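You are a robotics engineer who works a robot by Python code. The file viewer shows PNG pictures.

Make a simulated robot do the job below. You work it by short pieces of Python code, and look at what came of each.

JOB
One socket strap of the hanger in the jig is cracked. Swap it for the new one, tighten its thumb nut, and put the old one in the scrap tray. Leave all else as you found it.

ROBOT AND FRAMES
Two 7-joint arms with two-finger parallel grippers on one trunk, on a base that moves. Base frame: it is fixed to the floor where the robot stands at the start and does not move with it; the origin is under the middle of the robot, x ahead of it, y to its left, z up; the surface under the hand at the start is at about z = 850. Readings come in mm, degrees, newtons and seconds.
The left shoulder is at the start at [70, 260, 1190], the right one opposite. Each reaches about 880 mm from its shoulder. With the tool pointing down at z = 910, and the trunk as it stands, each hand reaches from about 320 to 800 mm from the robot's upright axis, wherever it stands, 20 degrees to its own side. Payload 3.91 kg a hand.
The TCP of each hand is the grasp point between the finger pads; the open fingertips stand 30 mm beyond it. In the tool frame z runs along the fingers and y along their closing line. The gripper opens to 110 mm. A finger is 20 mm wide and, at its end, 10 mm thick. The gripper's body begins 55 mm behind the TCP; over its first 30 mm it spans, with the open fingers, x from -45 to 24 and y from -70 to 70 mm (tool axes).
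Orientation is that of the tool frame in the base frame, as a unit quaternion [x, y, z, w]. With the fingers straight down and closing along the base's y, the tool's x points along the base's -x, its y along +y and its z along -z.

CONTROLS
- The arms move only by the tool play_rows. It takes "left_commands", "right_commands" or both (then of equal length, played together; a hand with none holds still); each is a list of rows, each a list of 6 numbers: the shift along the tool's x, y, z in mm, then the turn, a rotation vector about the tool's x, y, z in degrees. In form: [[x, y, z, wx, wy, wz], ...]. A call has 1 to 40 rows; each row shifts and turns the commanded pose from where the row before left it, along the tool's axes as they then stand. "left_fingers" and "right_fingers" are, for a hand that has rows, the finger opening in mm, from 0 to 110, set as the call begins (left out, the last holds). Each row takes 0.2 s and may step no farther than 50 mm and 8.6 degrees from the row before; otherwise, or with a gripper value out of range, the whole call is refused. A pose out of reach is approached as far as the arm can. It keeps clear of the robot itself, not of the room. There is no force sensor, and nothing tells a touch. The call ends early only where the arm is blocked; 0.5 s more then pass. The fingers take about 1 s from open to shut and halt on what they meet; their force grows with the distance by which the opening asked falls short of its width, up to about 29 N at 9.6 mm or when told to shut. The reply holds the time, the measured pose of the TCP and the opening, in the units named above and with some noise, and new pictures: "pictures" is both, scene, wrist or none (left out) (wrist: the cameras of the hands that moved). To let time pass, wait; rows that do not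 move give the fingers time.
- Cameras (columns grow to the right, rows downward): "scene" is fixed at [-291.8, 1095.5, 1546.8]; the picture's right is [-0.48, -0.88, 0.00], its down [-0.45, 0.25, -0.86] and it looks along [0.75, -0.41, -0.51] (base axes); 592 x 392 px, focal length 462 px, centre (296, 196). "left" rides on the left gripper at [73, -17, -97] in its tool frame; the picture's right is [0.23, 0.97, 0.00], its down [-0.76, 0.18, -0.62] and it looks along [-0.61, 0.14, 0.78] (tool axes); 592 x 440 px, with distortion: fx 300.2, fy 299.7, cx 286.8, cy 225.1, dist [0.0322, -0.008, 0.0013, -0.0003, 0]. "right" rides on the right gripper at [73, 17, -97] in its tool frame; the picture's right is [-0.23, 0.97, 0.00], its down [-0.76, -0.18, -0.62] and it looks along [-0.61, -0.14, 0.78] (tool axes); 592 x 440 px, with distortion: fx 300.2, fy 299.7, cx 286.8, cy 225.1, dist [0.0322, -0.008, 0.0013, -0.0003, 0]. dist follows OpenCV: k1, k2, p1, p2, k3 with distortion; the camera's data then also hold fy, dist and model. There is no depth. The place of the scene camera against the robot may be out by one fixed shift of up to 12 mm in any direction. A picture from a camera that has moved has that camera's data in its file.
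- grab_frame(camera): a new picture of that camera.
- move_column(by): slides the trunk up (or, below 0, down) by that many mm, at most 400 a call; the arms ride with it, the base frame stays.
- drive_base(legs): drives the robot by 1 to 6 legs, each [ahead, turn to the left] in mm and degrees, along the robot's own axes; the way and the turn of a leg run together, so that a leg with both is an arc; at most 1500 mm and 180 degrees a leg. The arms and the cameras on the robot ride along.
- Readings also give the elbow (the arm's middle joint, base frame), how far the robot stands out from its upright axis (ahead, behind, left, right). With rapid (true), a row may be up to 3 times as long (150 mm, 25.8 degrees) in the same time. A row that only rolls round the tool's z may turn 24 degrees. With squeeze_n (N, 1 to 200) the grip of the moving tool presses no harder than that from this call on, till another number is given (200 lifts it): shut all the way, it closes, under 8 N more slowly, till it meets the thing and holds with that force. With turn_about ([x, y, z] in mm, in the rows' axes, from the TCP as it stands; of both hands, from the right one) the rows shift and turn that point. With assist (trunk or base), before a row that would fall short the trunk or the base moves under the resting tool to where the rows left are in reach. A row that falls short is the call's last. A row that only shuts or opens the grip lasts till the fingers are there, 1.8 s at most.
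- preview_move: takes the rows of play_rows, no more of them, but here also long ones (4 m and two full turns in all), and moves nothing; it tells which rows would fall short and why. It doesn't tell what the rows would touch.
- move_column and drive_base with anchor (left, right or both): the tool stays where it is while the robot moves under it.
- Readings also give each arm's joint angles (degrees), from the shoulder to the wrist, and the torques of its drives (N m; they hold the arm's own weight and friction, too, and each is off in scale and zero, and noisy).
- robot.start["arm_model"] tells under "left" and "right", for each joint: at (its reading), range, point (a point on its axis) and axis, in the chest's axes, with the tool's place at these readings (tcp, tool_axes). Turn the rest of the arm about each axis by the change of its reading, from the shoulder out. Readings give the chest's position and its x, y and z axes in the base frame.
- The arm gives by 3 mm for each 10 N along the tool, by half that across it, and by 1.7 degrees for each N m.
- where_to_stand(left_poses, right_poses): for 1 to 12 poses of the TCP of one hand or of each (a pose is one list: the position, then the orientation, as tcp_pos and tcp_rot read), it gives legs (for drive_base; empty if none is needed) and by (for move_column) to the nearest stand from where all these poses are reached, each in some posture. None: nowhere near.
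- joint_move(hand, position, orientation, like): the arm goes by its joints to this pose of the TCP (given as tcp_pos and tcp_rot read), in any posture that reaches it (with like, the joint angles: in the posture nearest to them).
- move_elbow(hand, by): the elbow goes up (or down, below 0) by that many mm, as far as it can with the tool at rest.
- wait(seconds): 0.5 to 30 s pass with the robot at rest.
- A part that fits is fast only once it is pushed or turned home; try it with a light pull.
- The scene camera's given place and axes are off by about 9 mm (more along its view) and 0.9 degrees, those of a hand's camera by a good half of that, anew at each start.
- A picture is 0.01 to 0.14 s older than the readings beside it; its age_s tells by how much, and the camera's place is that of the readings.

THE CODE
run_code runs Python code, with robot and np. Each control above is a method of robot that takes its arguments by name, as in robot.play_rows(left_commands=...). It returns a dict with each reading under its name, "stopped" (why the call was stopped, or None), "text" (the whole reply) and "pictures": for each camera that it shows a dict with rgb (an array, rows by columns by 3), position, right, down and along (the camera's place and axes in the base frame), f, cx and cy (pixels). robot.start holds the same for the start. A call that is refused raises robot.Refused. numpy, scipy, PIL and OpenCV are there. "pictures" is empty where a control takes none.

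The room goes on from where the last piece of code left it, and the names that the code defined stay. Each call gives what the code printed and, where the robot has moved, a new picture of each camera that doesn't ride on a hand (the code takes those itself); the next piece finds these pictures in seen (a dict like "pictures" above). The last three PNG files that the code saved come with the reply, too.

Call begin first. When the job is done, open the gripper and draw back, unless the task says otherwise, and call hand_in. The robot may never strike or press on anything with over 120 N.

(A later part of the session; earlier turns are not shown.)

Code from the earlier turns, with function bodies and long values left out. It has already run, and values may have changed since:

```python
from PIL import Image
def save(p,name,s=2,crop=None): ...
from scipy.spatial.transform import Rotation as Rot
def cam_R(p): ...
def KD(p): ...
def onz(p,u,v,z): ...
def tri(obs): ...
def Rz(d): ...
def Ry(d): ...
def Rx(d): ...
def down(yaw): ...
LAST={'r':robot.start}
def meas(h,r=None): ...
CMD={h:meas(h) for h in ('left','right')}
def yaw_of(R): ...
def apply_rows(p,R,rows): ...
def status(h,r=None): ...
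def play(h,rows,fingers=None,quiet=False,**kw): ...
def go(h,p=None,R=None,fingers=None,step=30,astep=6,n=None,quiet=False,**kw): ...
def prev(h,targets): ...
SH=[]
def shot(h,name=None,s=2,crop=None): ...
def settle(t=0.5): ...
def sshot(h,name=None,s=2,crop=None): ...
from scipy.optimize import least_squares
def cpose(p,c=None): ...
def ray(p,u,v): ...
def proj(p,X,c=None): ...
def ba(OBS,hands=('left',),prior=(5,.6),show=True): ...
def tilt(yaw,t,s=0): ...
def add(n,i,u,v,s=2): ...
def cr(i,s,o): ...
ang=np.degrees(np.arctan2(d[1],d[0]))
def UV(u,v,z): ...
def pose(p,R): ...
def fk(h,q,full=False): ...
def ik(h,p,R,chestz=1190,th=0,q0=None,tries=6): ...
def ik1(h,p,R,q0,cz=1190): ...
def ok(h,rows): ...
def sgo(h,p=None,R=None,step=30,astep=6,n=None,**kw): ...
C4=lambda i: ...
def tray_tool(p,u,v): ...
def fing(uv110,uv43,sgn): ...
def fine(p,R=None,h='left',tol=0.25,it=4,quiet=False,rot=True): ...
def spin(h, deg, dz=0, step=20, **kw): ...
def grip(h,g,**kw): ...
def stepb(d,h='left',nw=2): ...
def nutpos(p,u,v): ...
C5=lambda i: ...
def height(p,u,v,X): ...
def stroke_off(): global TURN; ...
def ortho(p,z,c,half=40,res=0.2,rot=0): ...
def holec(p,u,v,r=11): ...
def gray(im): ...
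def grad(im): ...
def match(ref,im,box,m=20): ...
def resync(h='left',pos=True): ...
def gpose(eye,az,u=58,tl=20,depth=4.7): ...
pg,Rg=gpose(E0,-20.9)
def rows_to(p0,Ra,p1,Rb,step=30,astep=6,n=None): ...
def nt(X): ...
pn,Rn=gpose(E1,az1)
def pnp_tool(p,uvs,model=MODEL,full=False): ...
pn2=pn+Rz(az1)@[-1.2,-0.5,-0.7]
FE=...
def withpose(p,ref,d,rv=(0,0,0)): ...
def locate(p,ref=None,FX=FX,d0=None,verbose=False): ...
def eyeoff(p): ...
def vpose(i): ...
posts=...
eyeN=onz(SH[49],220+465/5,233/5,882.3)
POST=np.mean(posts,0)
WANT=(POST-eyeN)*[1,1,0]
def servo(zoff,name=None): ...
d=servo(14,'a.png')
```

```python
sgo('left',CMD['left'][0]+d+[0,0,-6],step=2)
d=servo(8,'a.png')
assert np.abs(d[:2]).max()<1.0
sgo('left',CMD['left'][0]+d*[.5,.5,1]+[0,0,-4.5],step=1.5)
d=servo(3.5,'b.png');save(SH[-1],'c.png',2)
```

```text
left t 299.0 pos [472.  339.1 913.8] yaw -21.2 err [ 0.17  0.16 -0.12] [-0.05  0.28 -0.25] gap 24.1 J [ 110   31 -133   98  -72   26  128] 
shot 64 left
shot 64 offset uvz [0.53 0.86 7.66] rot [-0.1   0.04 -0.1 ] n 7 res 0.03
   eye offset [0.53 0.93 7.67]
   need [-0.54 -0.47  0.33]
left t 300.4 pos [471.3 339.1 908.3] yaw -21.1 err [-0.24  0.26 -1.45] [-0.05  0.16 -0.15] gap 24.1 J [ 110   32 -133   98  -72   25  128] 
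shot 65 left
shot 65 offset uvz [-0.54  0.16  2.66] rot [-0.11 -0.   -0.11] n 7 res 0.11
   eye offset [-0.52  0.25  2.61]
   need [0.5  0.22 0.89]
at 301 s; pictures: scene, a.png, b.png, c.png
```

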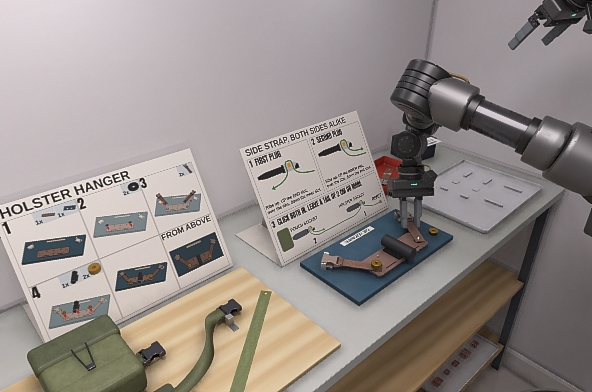

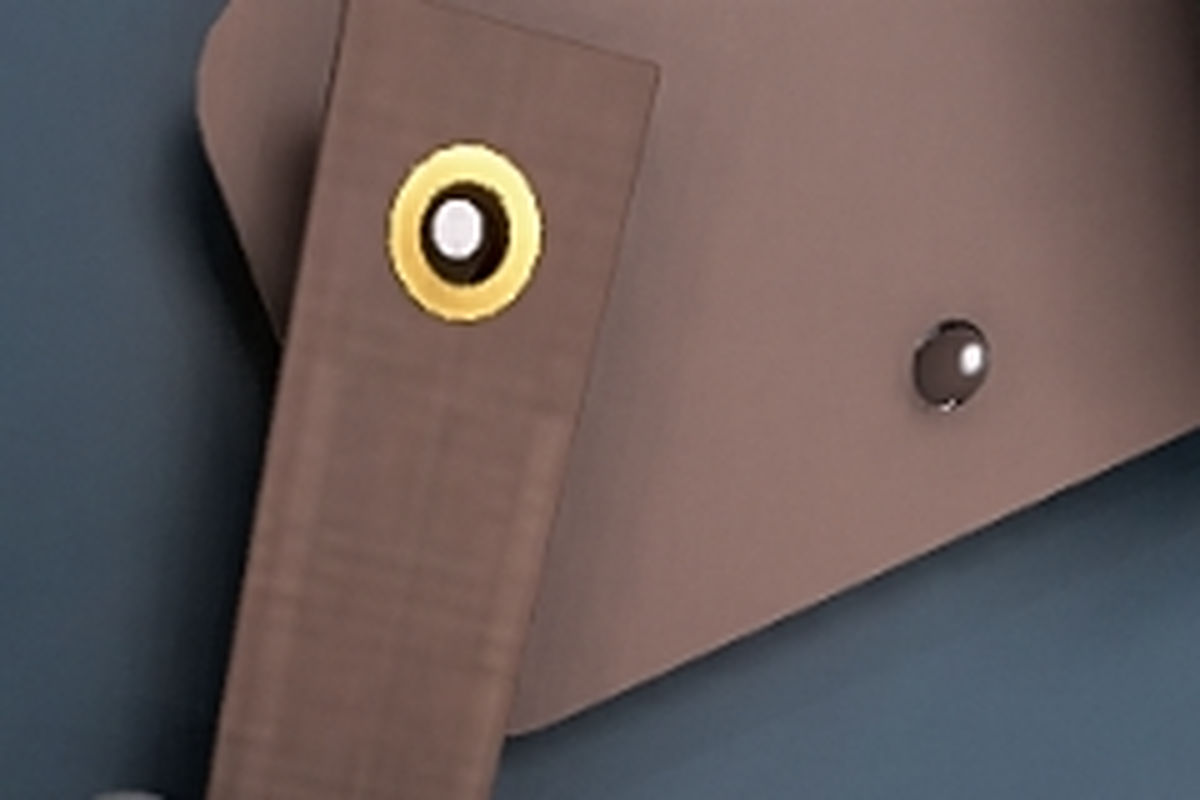

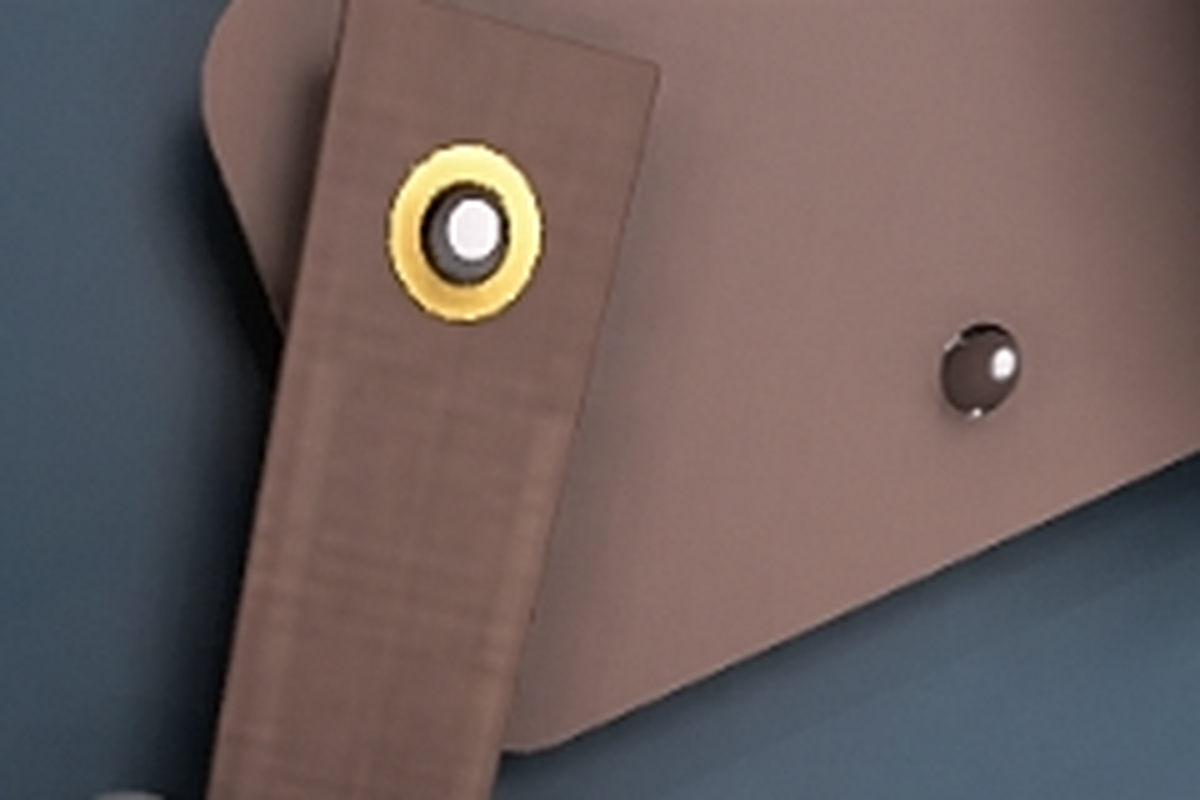

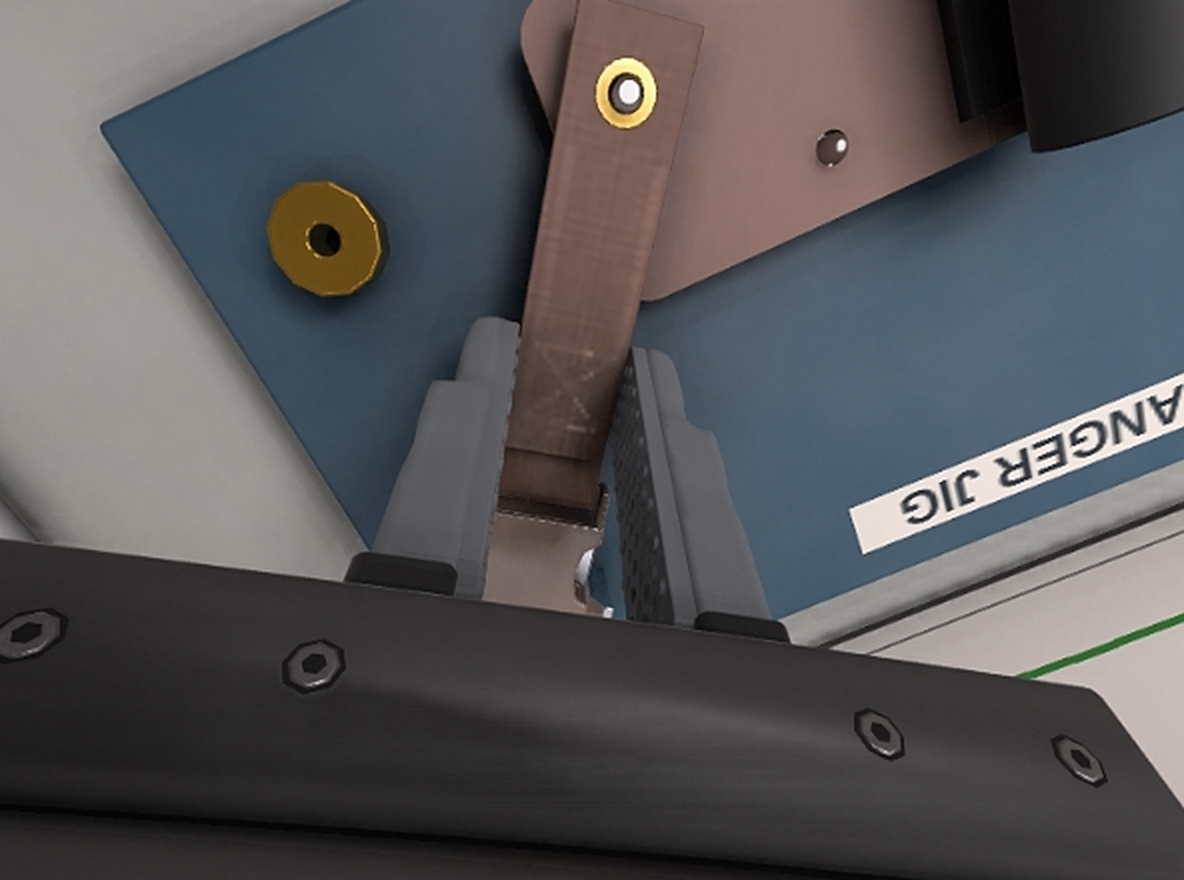

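```python
sgo('left',CMD['left'][0]+d*[.5,.5,0]+[0,0,-2.7],step=1.4)
d=servo(0,'a.png')
grip('left',44);settle()
sgo('left',CMD['left'][0]+[0,0,18],step=5);p=sshot('left','b.png',2)
q=vpose(p['id'])
Image.fromarray(np.hstack([ortho(vpose(48),882,UV(55,0,0),85,0.17,ang)[:,250:750],ortho(q,882,UV(55,0,0),85,0.17,ang)[:,250:750]])).save('c.png')
```

```text
left t 301.7 pos [472.1 338.6 907. ] yaw -21.2 err [ 0.27 -0.24  0.01] [ 0.04  0.15 -0.28] gap 24.1 J [ 109   32 -133   98  -72   25  128] 
shot 66 left
shot 66 offset uvz [-0.31  0.52  0.62] rot [-0.07  0.03 -0.13] n 7 res 0.02
   eye offset [-0.31  0.64  0.62]
   need [ 0.3  -0.18 -0.62]
left t 302.7 pos [472.2 338.9 906.7] yaw -20.7 err [ 0.37  0.06 -0.29] [-0.11  0.15  0.23] gap 44.0 J [ 109   32 -133   98  -72   25  128] 
left t 304.4 pos [470.9 339.4 925.4] yaw -20.7 err [-0.88  0.55  0.41] [-0.11  0.15  0.23] gap 44.0 J [ 111   32 -132   99  -74   26  128] 
shot 67 left
shot 67 offset uvz [ 0.04  0.74 18.37] rot [-0.04  0.03  0.39] n 7 res 0.19
shot 48 offset uvz [ 0.56 -0.19 17.62] rot [ 0.04 -0.02 -0.01] n 7 res 0.17
at 305 s; pictures: scene, a.png, b.png, c.png
```

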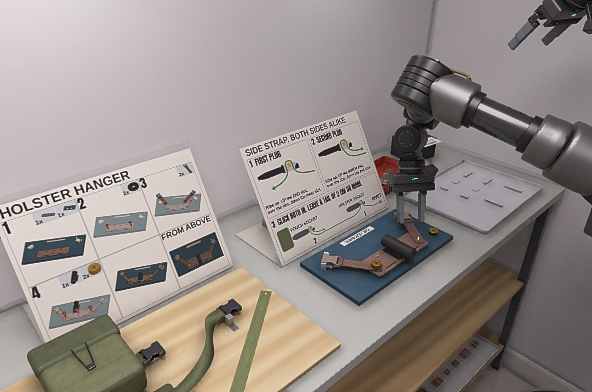

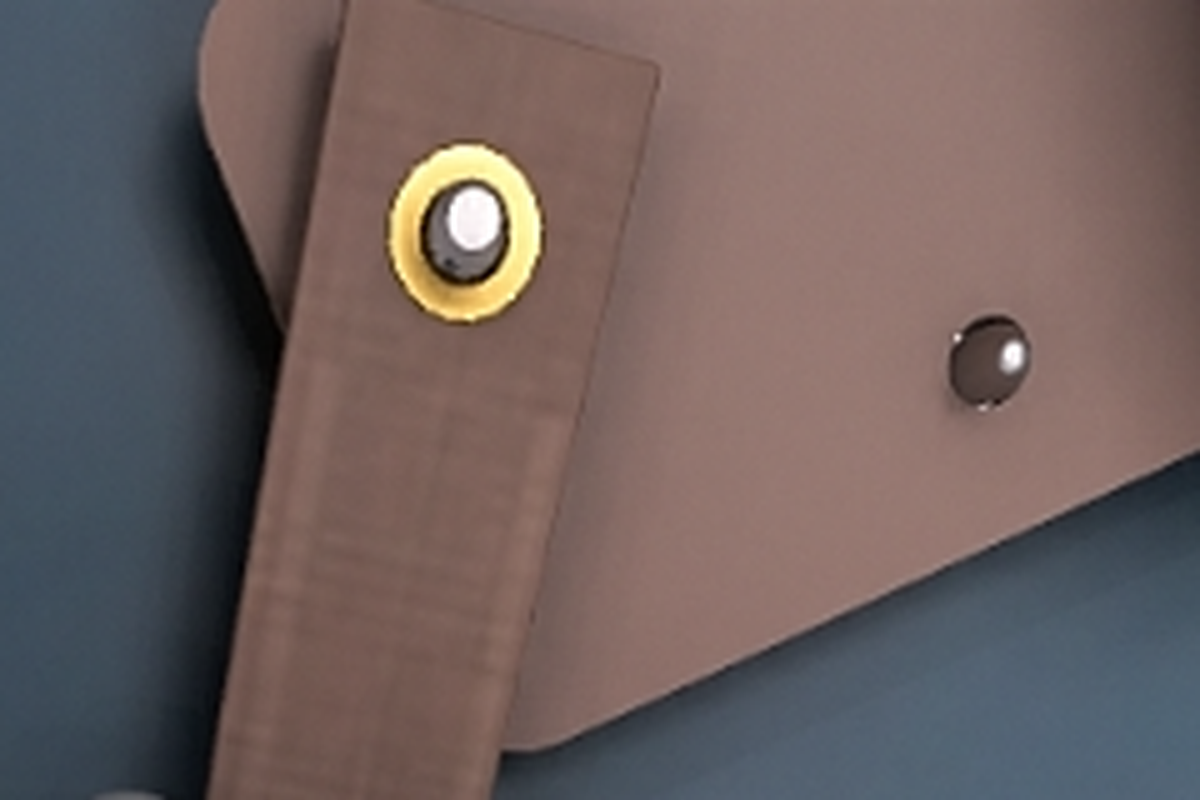

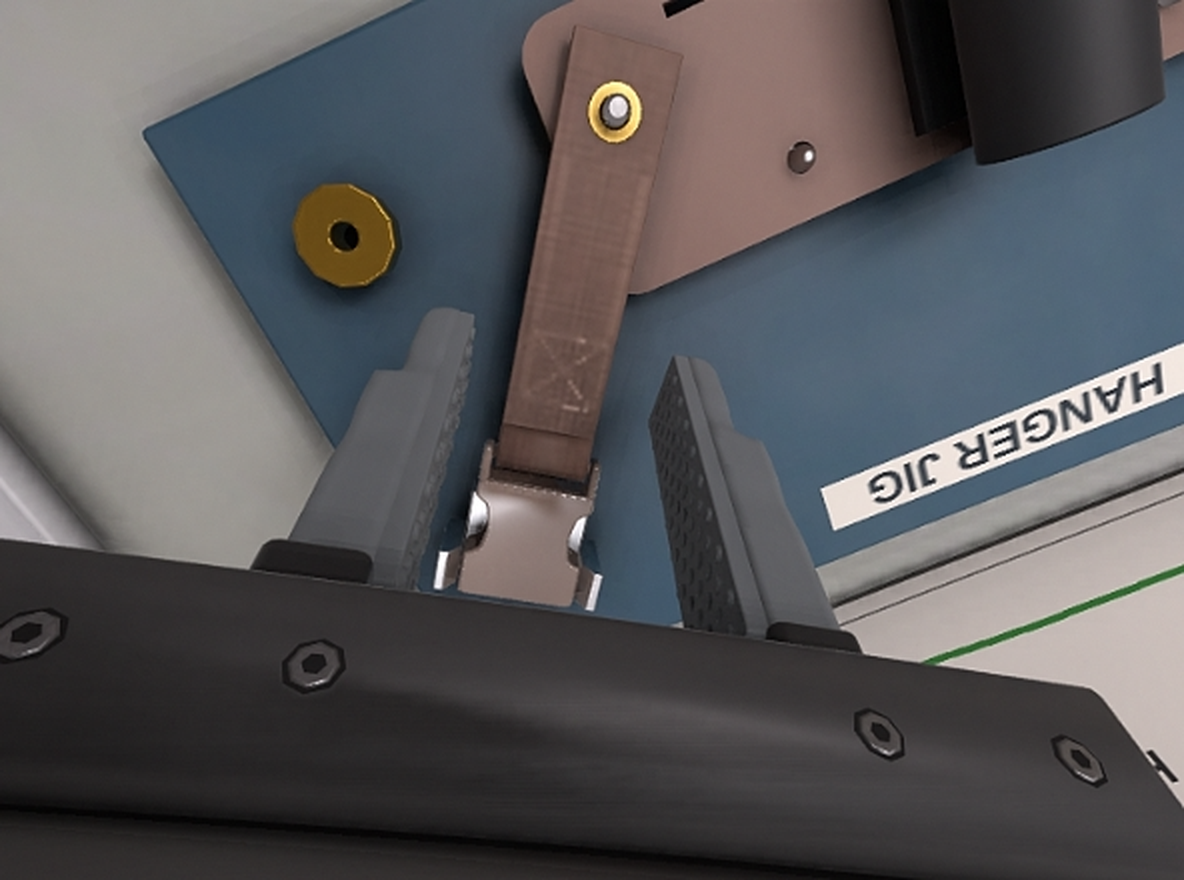

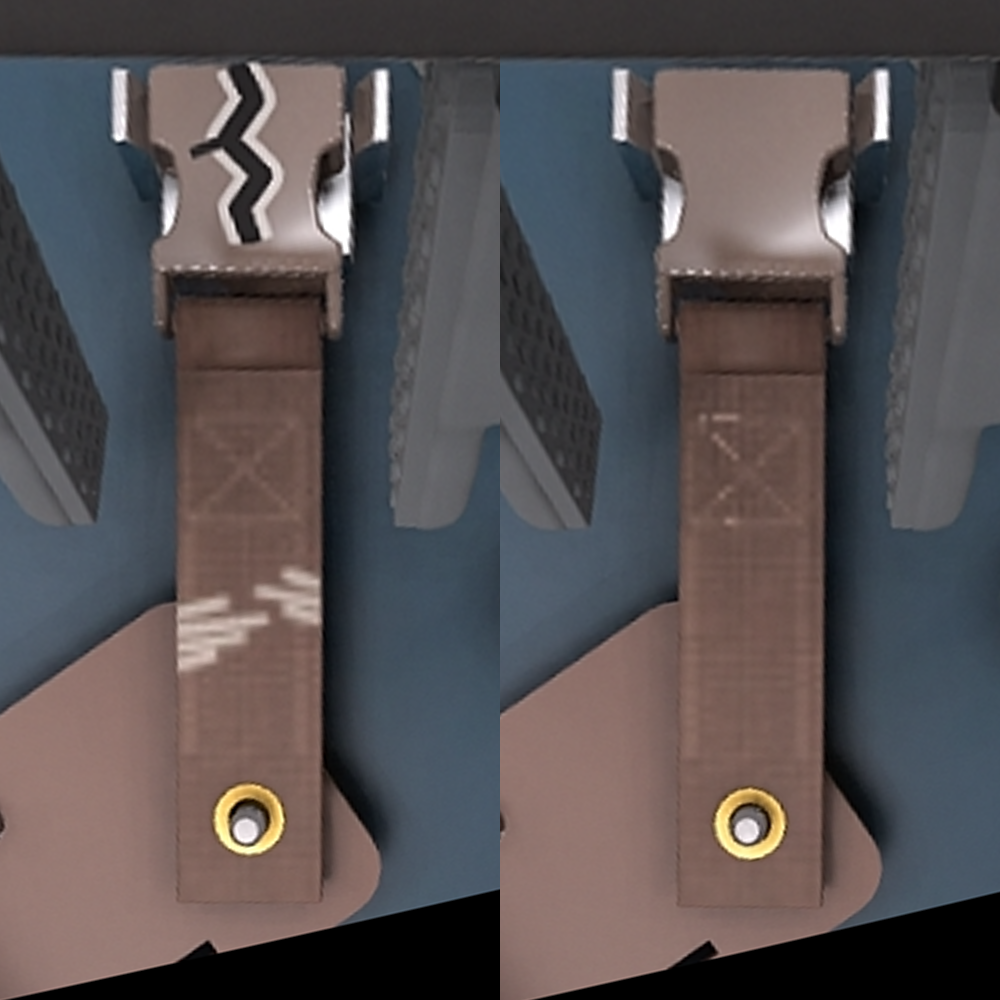

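```python
sgo('left',CMD['left'][0]+[0,0,30],step=15)
sgo('left',[425,296,950],-30)
sgo('left',[425,296,915],-30,step=12);p=sshot('left')
h=holec(p,*(proj(p,[424.8,296.3,875.2])[0]-0.5));print(h,onz(p,*h,875.2))
sgo('left',[425,296,897.3],-30,step=4);p=sshot('left','a.png',4,(150,100,450,320));status('left')
print(holec(p,283,199),holec(SH[45],283,200))
```

```text
left t 305.8 pos [471.8 338.9 955.2] yaw -20.7 err [0.05 0.03 0.19] [-0.26 -0.05  0.24] gap 44.0 J [ 115   32 -132  100  -75   30  128] 
left t 307.2 pos [424.7 294.9 950.5] yaw -29.9 err [-0.36 -1.11  0.47] [0.06 0.23 0.1 ] gap 44.0 J [ 117   42 -125  128  -66    6  141] 
left t 308.3 pos [424.5 296.5 915.6] yaw -29.9 err [-0.48  0.44  0.57] [-0.08  0.15  0.1 ] gap 44.0 J [ 111   43 -124  126  -65    1  140] 
shot 68 left
(np.float64(282.4363104308412), np.float64(178.00026690995915)) [426.07 294.65 875.2 ]
left t 310.1 pos [423.8 297.6 897.2] yaw -29.9 err [-1.18  1.54 -0.13] [-0.08  0.15  0.1 ] gap 44.0 J [ 108   42 -125  125  -64   -1  139] 
shot 69 left
left t 310.6 pos [423.8 297.6 897.4] yaw -29.9 err [-1.18  1.54  0.07] [-0.08  0.15  0.1 ] gap 44.0 J [ 108   42 -125  125  -64   -1  139] 
(np.float64(281.475202565034), np.float64(197.6620520272298)) (np.float64(282.6555399859874), np.float64(199.70094751943415))
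at 311 s; pictures: scene, a.png
```

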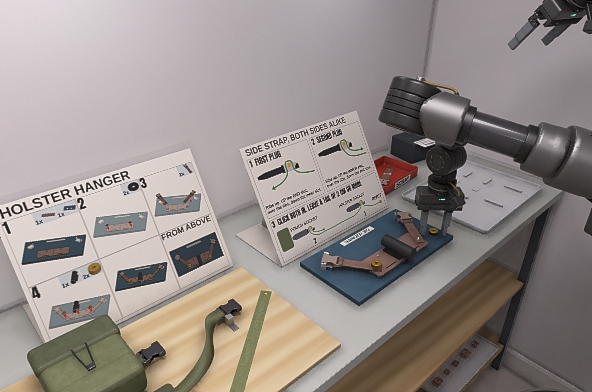

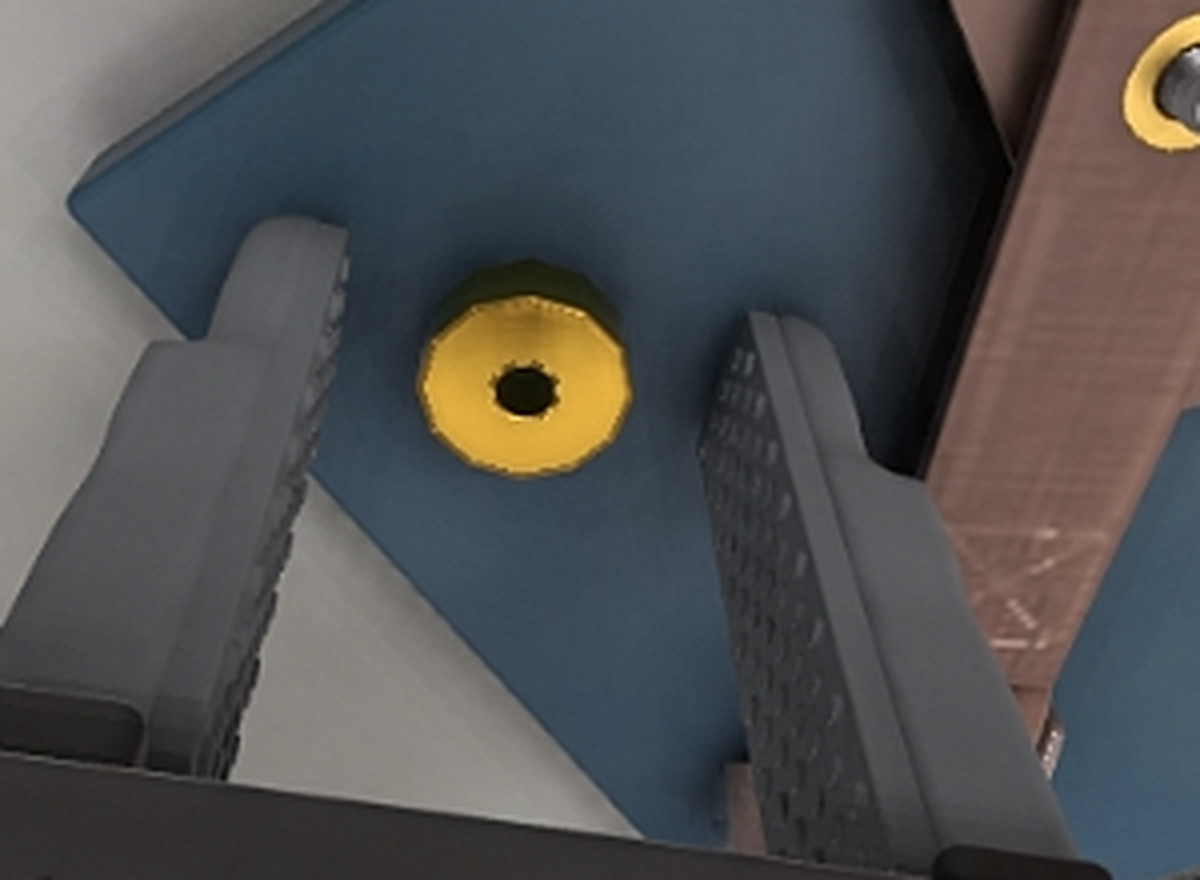

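```python
play('left',[[0,-0.5,0,0,0,0]])
grip('left',0,squeeze_n=200);p=sshot('left');print(holec(p,283,198))
sgo('left',CMD['left'][0]+[0,0,50],step=10)
sgo('left',[408.3,363.1,947],-3)
sgo('left',[408.3,363.1,940],-3,step=4);p=sshot('left','a.png',4,(150,60,450,280));print(holec(p,283,198))
sgo('left',[408.3,363.1,928],-3,step=4);p=sshot('left','b.png',4,(150,100,450,320));save(p,'c.png',2)
```

```text
left t 310.9 pos [423.3 295.9 897.9] yaw -29.9 err [-1.43  0.27  0.57] [-0.08  0.15  0.1 ] gap 44.0 J [ 108   42 -124  126  -64   -1  139] 
left t 311.7 pos [423.6 296.  898.4] yaw -29.9 err [-1.13  0.37  1.07] [-0.08  0.15  0.1 ] gap 22.5 J [ 108   42 -124  126  -64   -1  139] 
shot 70 left
(np.float64(283.2040305066776), np.float64(198.10610646556884))
left t 313.6 pos [423.2 296.2 947.9] yaw -29.9 err [-1.52  0.58  0.57] [-0.08  0.15  0.1 ] gap 22.5 J [ 114   44 -122  128  -68    6  141] 
left t 315.1 pos [406.5 364.4 947.9] yaw -3.0 err [-1.76  1.3   0.88] [0.01 0.45 0.03] gap 22.5 J [ 118   55 -125  128  -71    6  157] 
left t 315.9 pos [408.1 364.  940.1] yaw -3.1 err [-0.16  0.9   0.08] [ 0.01  0.34 -0.09] gap 22.5 J [ 117   54 -126  128  -71    5  156] 
shot 71 left
(np.float64(283.1328435565843), np.float64(198.36806219493786))
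left t 317.6 pos [407.4 363.7 927.8] yaw -3.1 err [-0.86  0.6  -0.22] [ 0.01  0.34 -0.09] gap 22.5 J [ 115   54 -126  127  -70    3  156] 
shot 72 left
at 318 s; pictures: scene, a.png, b.png, c.png
```

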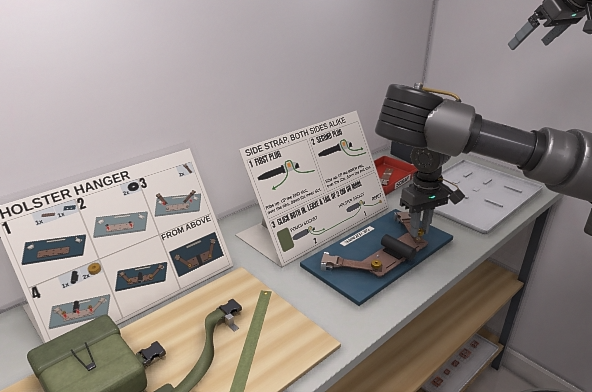

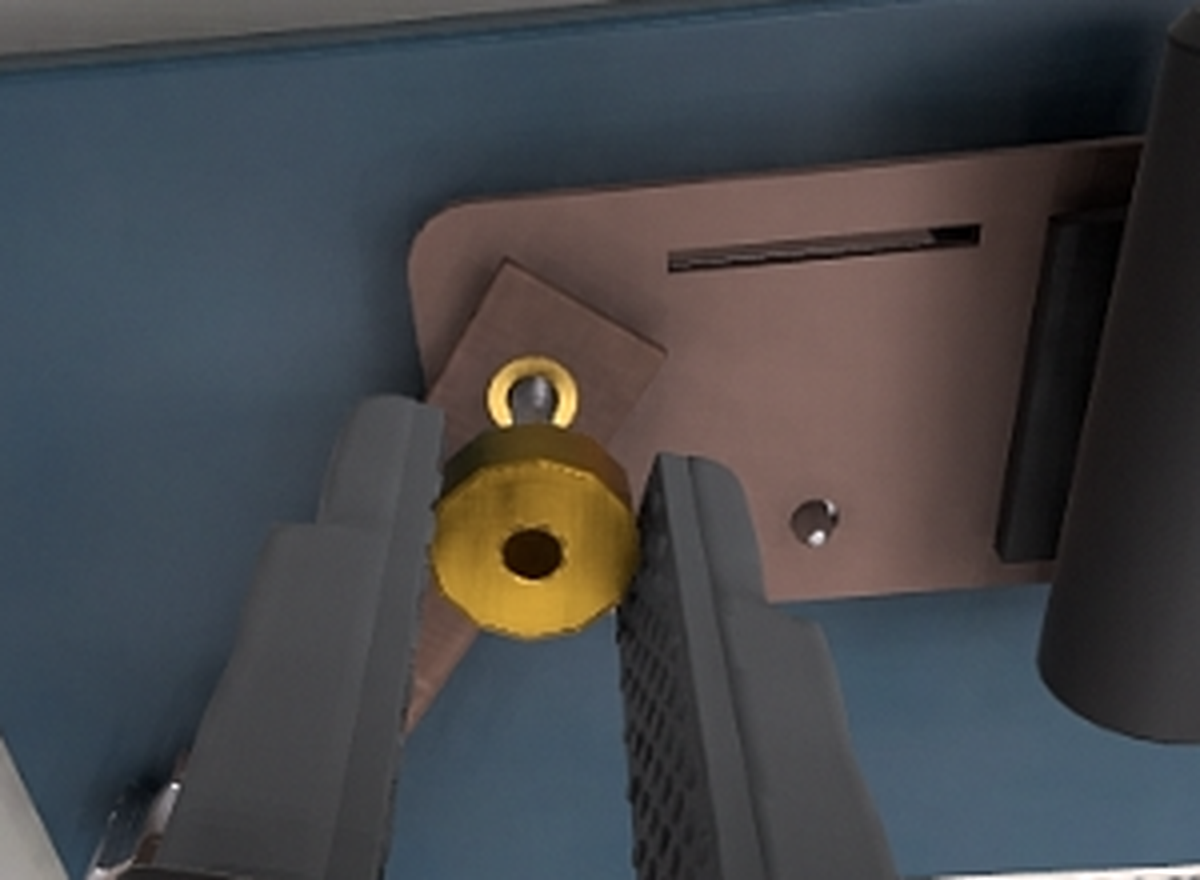

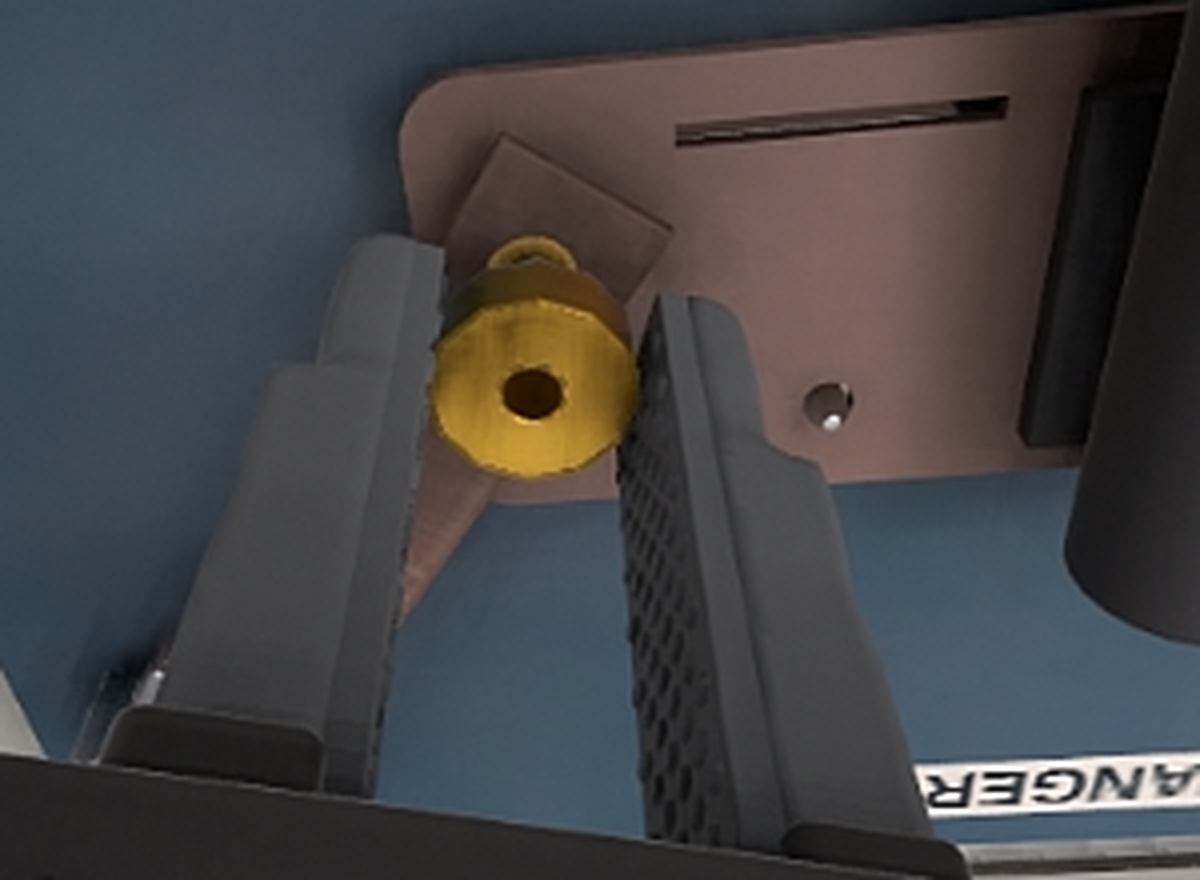

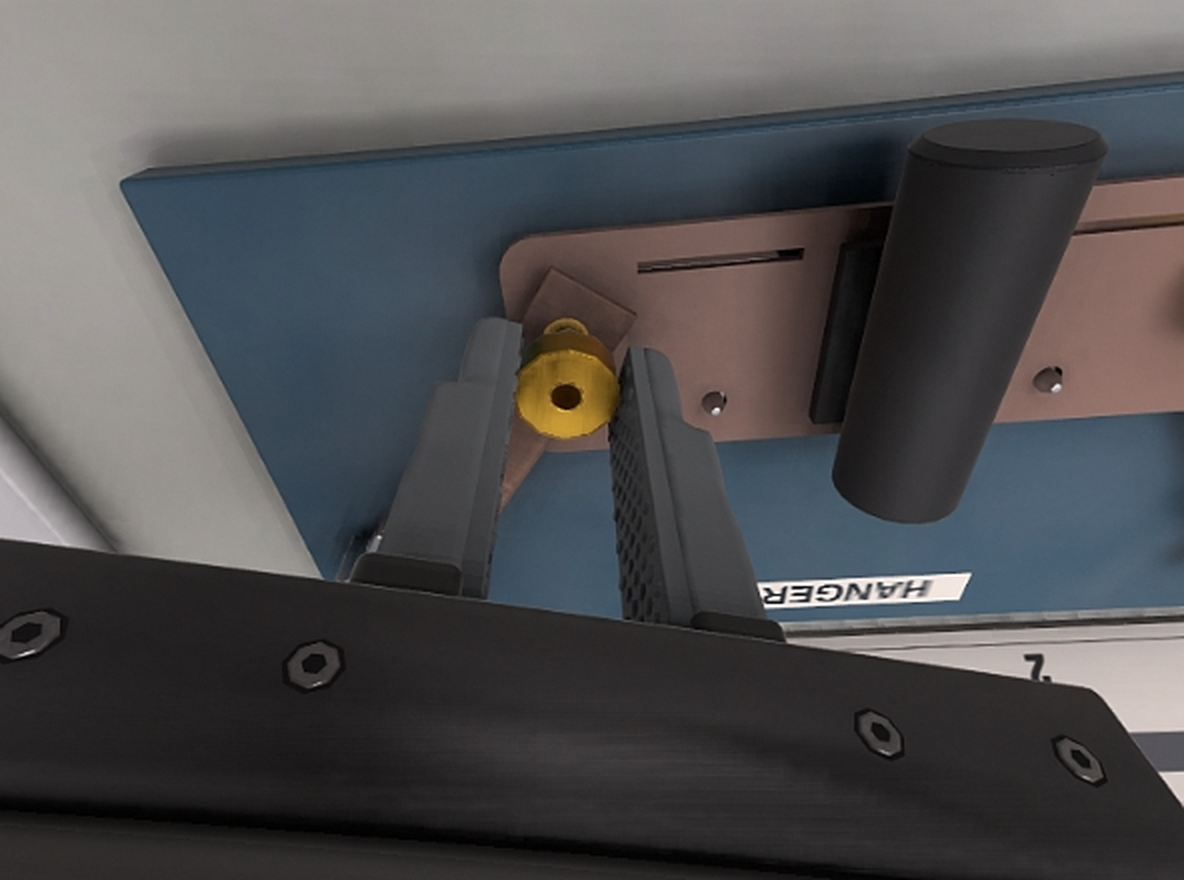

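```python
FE2=[((121,184),865.2),((638,268),876.5),((803,254),876.5),((714,403),876.5),((510,245),876.5),((971,574),865.5),((900,590),865.5),((800,593),865.5),((1048,379),876.5)]
FX2=[onz(SH[72],u/2,v/2,z) for (u,v),z in FE2]
def loc2(p,verbose=False):
    x=locate(p,SH[72],FX2,verbose=verbose);M=Rot.from_rotvec(np.radians(x[3:])).as_matrix();e=np.array([0,0,-30.])
    t=x[:3]+M@e-e;print('   tip offset xyz',t);return t
for i in (27,30,33,34,36,38,40,41,42,71): 
    loc2(SH[i]);print('   reading',SH[i]['tcp'][0]-SH[72]['tcp'][0])
```

```text
shot 27 offset uvz [  0.44  -0.69 -12.94] rot [ 0.07 -0.26  0.68] n 8 res 0.57
   tip offset xyz [  0.31  -0.76 -12.94]
   reading [  0.9  -0.3 -11.9]
shot 30 offset uvz [  0.2   -0.21 -13.04] rot [ 0.16 -0.43  0.31] n 8 res 0.35
   tip offset xyz [  0.34  -0.19 -13.04]
   reading [  1.4  -0.1 -11.7]
shot 33 offset uvz [ -0.52  -0.57 -13.19] rot [ 0.04 -0.57  0.2 ] n 7 res 0.95
   tip offset xyz [ -0.39  -0.33 -13.19]
   reading [ -0.2  -0.3 -12.8]
shot 34 offset uvz [ -0.46  -0.89 -11.99] rot [-0.02 -0.3   0.41] n 9 res 1.00
   tip offset xyz [ -0.59  -0.68 -11.99]
   reading [  0.4  -1.3 -13. ]
shot 36 offset uvz [ -0.26  -0.71 -10.67] rot [ 0.09 -0.42  0.44] n 9 res 0.29
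   tip offset xyz [ -0.28  -0.52 -10.67]
   reading [  0.5  -0.6 -10.2]
shot 38 offset uvz [  0.26  -0.48 -10.92] rot [ 0.02 -0.37 -0.07] n 9 res 0.40
   tip offset xyz [  0.26  -0.53 -10.92]
   reading [  0.8  -1.1 -10.3]
shot 40 offset uvz [  0.12  -0.59 -11.01] rot [ 0.1  -0.32  0.17] n 9 res 0.37
   tip offset xyz [  0.06  -0.54 -11.01]
   reading [  0.3  -0.4 -11. ]
shot 41 offset uvz [  0.01  -0.42 -10.25] rot [ 0.08 -0.34 -0.05] n 9 res 0.18
   tip offset xyz [  0.04  -0.35 -10.25]
   reading [ 0.6  0.  -9.6]
shot 42 offset uvz [-0.01 -0.57 -6.67] rot [ 0.12 -0.38 -0.1 ] n 9 res 0.30
   tip offset xyz [-0.02 -0.46 -6.67]
   reading [-1.3 -0.4 -5.9]
shot 71 offset uvz [ 0.1  -0.12 11.7 ] rot [0.06 0.05 0.01] n 9 res 0.25
   tip offset xyz [ 0.02 -0.11 11.7 ]
   reading [ 0.7  0.3 12. ]
at 318 s; pictures: none, as the robot has not moved
```

```python
p0,Ra=CMD['left']
Rn_=Ry(-0.35)@Ra
tip=p0+Ra[:,2]*30
sgo('left',tip+[0,-0.45,-6]-Rn_[:,2]*30,Rn_,step=2)
CMD['left']=(CMD['left'][0],down(-3))
t=loc2(sshot('left'))
d=np.array([0,-0.45,-9.2])-t;print(d)
sgo('left',CMD['left'][0]+d,step=1.2)
t=loc2(sshot('left','a.png',4,(150,100,450,320)));print(holec(SH[-1],283,198),LAST['r']['left_joint torques'])
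```

```text
left t 319.2 pos [408.  362.9 921.8] yaw -3.1 err [-0.04  0.29 -0.22] [-0.35  0.24 -0.09] gap 22.5 J [ 114   54 -126  128  -69    2  156] 
shot 73 left
shot 73 offset uvz [ 0.17 -1.32 -5.84] rot [-0.19 -0.32  0.04] n 9 res 0.19
   tip offset xyz [-0.15 -1.39 -5.84]
[ 0.15  0.94 -3.36]
left t 320.6 pos [407.7 363.2 918.9] yaw -3.1 err [-0.49 -0.31  0.28] [ 0.    0.   -0.09] gap 22.5 J [ 114   54 -126  127  -69    1  156] 
shot 74 left
shot 74 offset uvz [-0.32 -0.57 -9.43] rot [-0.24 -0.51 -0.07] n 9 res 0.87
   tip offset xyz [-0.23 -0.55 -9.43]
(np.float64(283.1042610008127), np.float64(198.37097991408336)) [12.58, -3.94, 8.03, -1.11, 0.11, 0.02, 0.27]
at 321 s; pictures: scene, a.png
```

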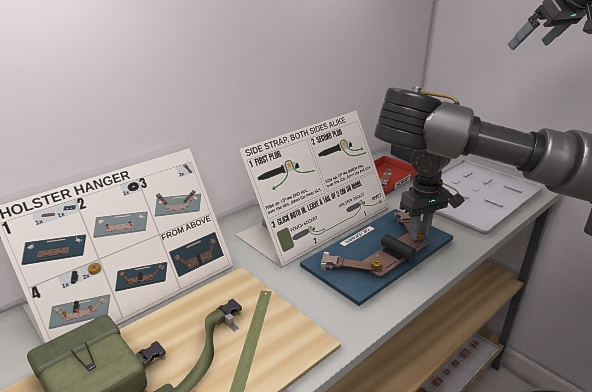

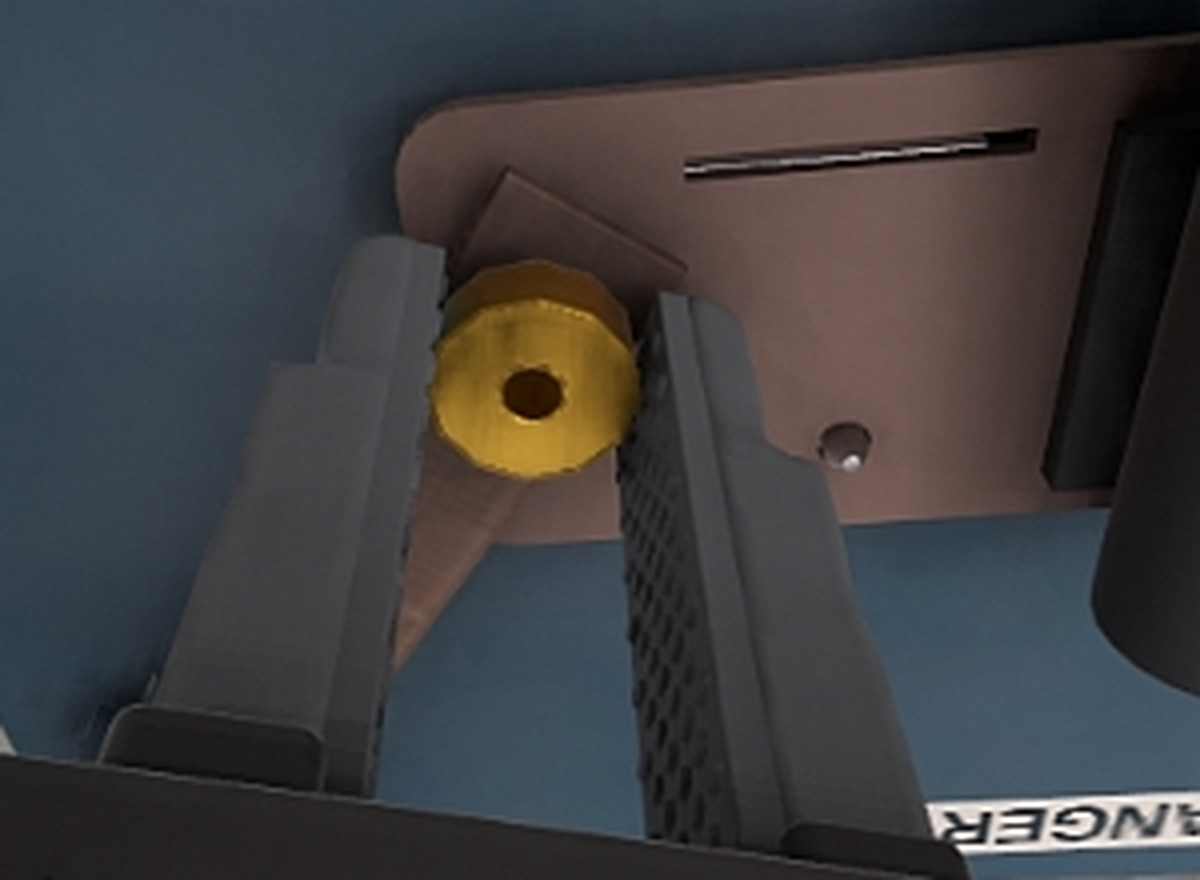

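```python
def spin(h,deg,dz=0,step=20,**kw):
    if dz!=0: step=min(step,8.4)
    n=int(np.ceil(abs(deg)/step-1e-9))
    a=np.round(np.linspace(0,-deg,n+1),2);z=np.round(np.linspace(0,-dz,n+1),1)
    rows=[[0,0,float(round(z[i+1]-z[i],1)),0,0,float(round(a[i+1]-a[i],2))] for i in range(n)]
    return play(h,rows,**kw)
sgo('left',CMD['left'][0]+[0.1,0,-1.5],step=0.8)
t=loc2(sshot('left','a.png',4,(150,100,450,320)));print(holec(SH[-1],283,198),LAST['r']['left_joint torques'])
ON=0
for k in range(2):
    spin('left',-150,dz=-0.5);ON+=150;print(LAST['r']['left_joint torques'])
p=sshot('left','b.png',4,(150,100,450,320));print(holec(p,283,198))
```

```text
left t 321.6 pos [407.7 363.3 918.8] yaw -3.1 err [-0.59 -0.2   1.68] [-0.12 -0.11 -0.09] gap 22.5 J [ 114   54 -126  127  -69    1  156] 
shot 75 left
shot 75 offset uvz [-0.29 -0.58 -9.41] rot [-0.24 -0.5  -0.06] n 9 res 0.79
   tip offset xyz [-0.22 -0.56 -9.41]
(np.float64(283.10094125283996), np.float64(198.36311262577087)) [12.16, -4.29, 7.1, -1.73, 0.02, -0.01, 0.22]
left t 326.1 pos [407.9 364.6 919.2] yaw -153.2 err [-0.39  1.1   2.58] [-0.08 -0.14 -0.18] gap 22.5 J [ 115   54 -129  127  -67    1    6] 
[11.16, -5.43, 7.05, -1.7, -0.18, 0.1, 0.16]
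left t 330.2 pos [407.6 364.4 918.7] yaw 56.7 err [-0.69  0.9   2.58] [-0.1  -0.05 -0.28] gap 22.5 J [ 114   55 -126  127  -69    1 -145] 
[11.62, -4.49, 7.33, -2.67, -0.43, -0.24, 0.18]
shot 76 left
(np.float64(283.339585619432), np.float64(198.22064649320214))
at 331 s; pictures: scene, a.png, b.png
```

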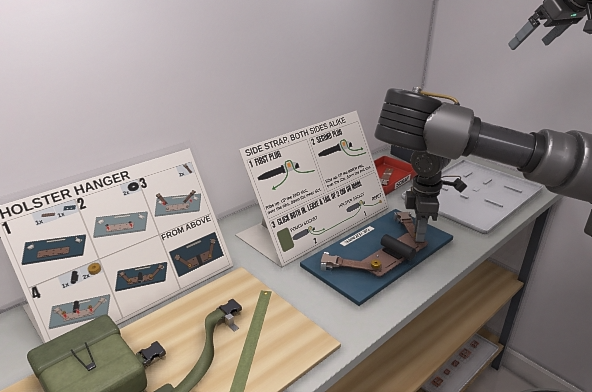

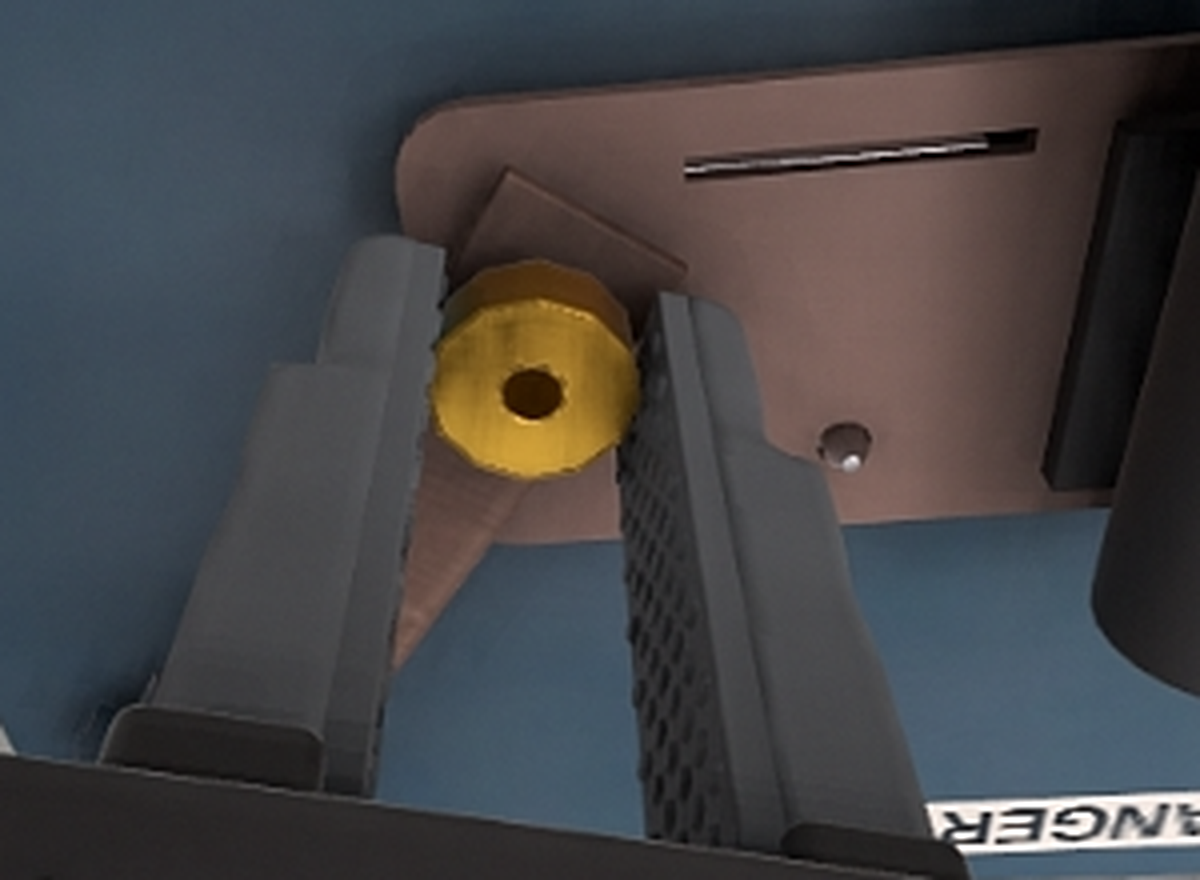

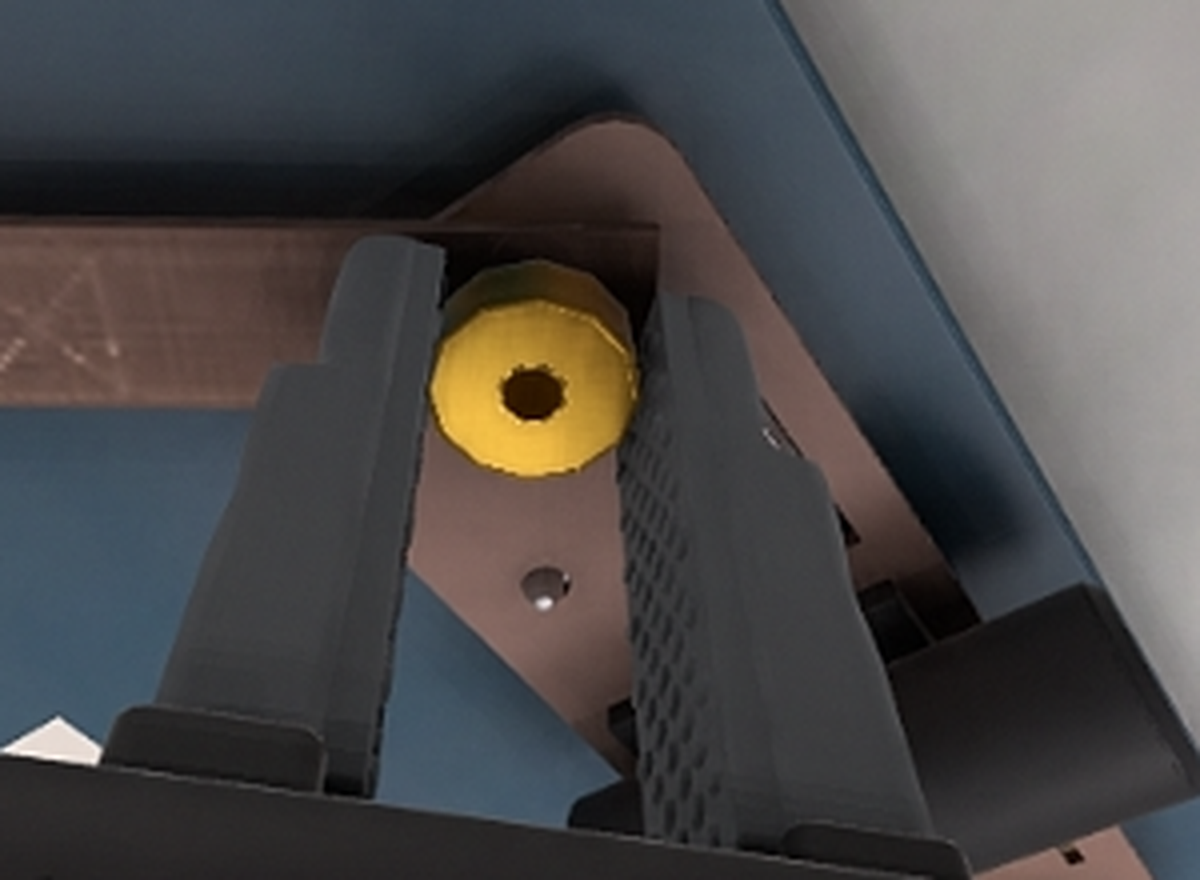

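```python
import io,contextlib
def nutz(p,uv=None):
    with contextlib.redirect_stdout(io.StringIO()):
        x=locate(p,SH[72],FX2)
    q=withpose(p,SH[72],x[:3],x[3:])
    # plate shift, from slot ends and corner
    sh=[]
    for X in (FX2[1],FX2[4]):
        A=np.log(gray(ortho(SH[72],X[2],X,12,0.1))+10);B=np.log(gray(ortho(q,X[2],X,12,0.1))+10)
        dx,dy,mx=match(A,B,(70,70,170,170),25);sh.append([-dy*.1,-dx*.1,0])
    sh=np.mean(sh,0)
    if uv is None:
        uv=proj(q,[AX[0],AX[1],896])[0]-.5
        uv=holec(p,*uv);uv=holec(p,uv[0]-.0,uv[1]-.0)
    return q,uv,sh
q,uv,sh=nutz(SH[22],(285,162.8));AX=onz(q,*uv,893.3)-sh;print(AX)
def nh(p):
    q,uv,sh=nutz(p);Y=height(q,*uv,AX+sh);print('shot',p['id'],'nut top %.2f'%Y[2],'lat %.2f'%(Y[1]-AX[1]-sh[1]),'plate shift',sh[:2],'hand z %.2f'%(q['position'][2]-SH[72]['position'][2]));return Y[2]
for i in (27,30,33,34,36,38,40,75): nh(SH[i])
sgo('left',CMD['left'][0]+[0,0,1.5],step=1)
grip('left',36);spin('left',300);p=sshot('left','a.png',4,(150,100,450,320));nh(p)
```

```text
[409.59 363.01 893.3 ]
shot 27 nut top 895.14 lat -0.10 plate shift [-0.1   0.05] hand z -13.29
shot 30 nut top 895.91 lat -0.11 plate shift [0.05 0.05] hand z -13.62
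shot 33 nut top 896.68 lat -0.02 plate shift [ 0.15 -0.05] hand z -13.91
shot 34 nut top 897.71 lat -0.11 plate shift [-0.2 -0.1] hand z -12.36
shot 36 nut top 898.28 lat -0.07 plate shift [-0.1  -0.05] hand z -11.22
shot 38 nut top 899.27 lat -0.14 plate shift [-0.15  0.  ] hand z -11.39
shot 40 nut top 899.72 lat -0.15 plate shift [-0.05 -0.05] hand z -11.43
shot 75 nut top 899.20 lat -0.05 plate shift [ 0.05 -0.1 ] hand z -9.99
left t 331.4 pos [407.7 364.4 918.8] yaw 56.6 err [-0.59  0.9   1.18] [-0.26 -0.01 -0.38] gap 22.5 J [ 114   55 -126  127  -69    1 -144] 
left t 331.9 pos [407.8 364.4 917.4] yaw 56.7 err [-0.49  0.9  -0.22] [-0.26 -0.01 -0.28] gap 35.8 J [ 114   55 -126  127  -69    1 -145] 
left t 335.4 pos [407.7 363.2 917.5] yaw -3.0 err [-0.59 -0.3  -0.12] [-0.01 -0.23  0.02] gap 35.8 J [ 110   56 -121  127  -72    0  156] 
shot 77 left
shot 77 nut top 898.21 lat -0.23 plate shift [-0.25  0.05] hand z -11.89
at 336 s; pictures: scene, a.png
```

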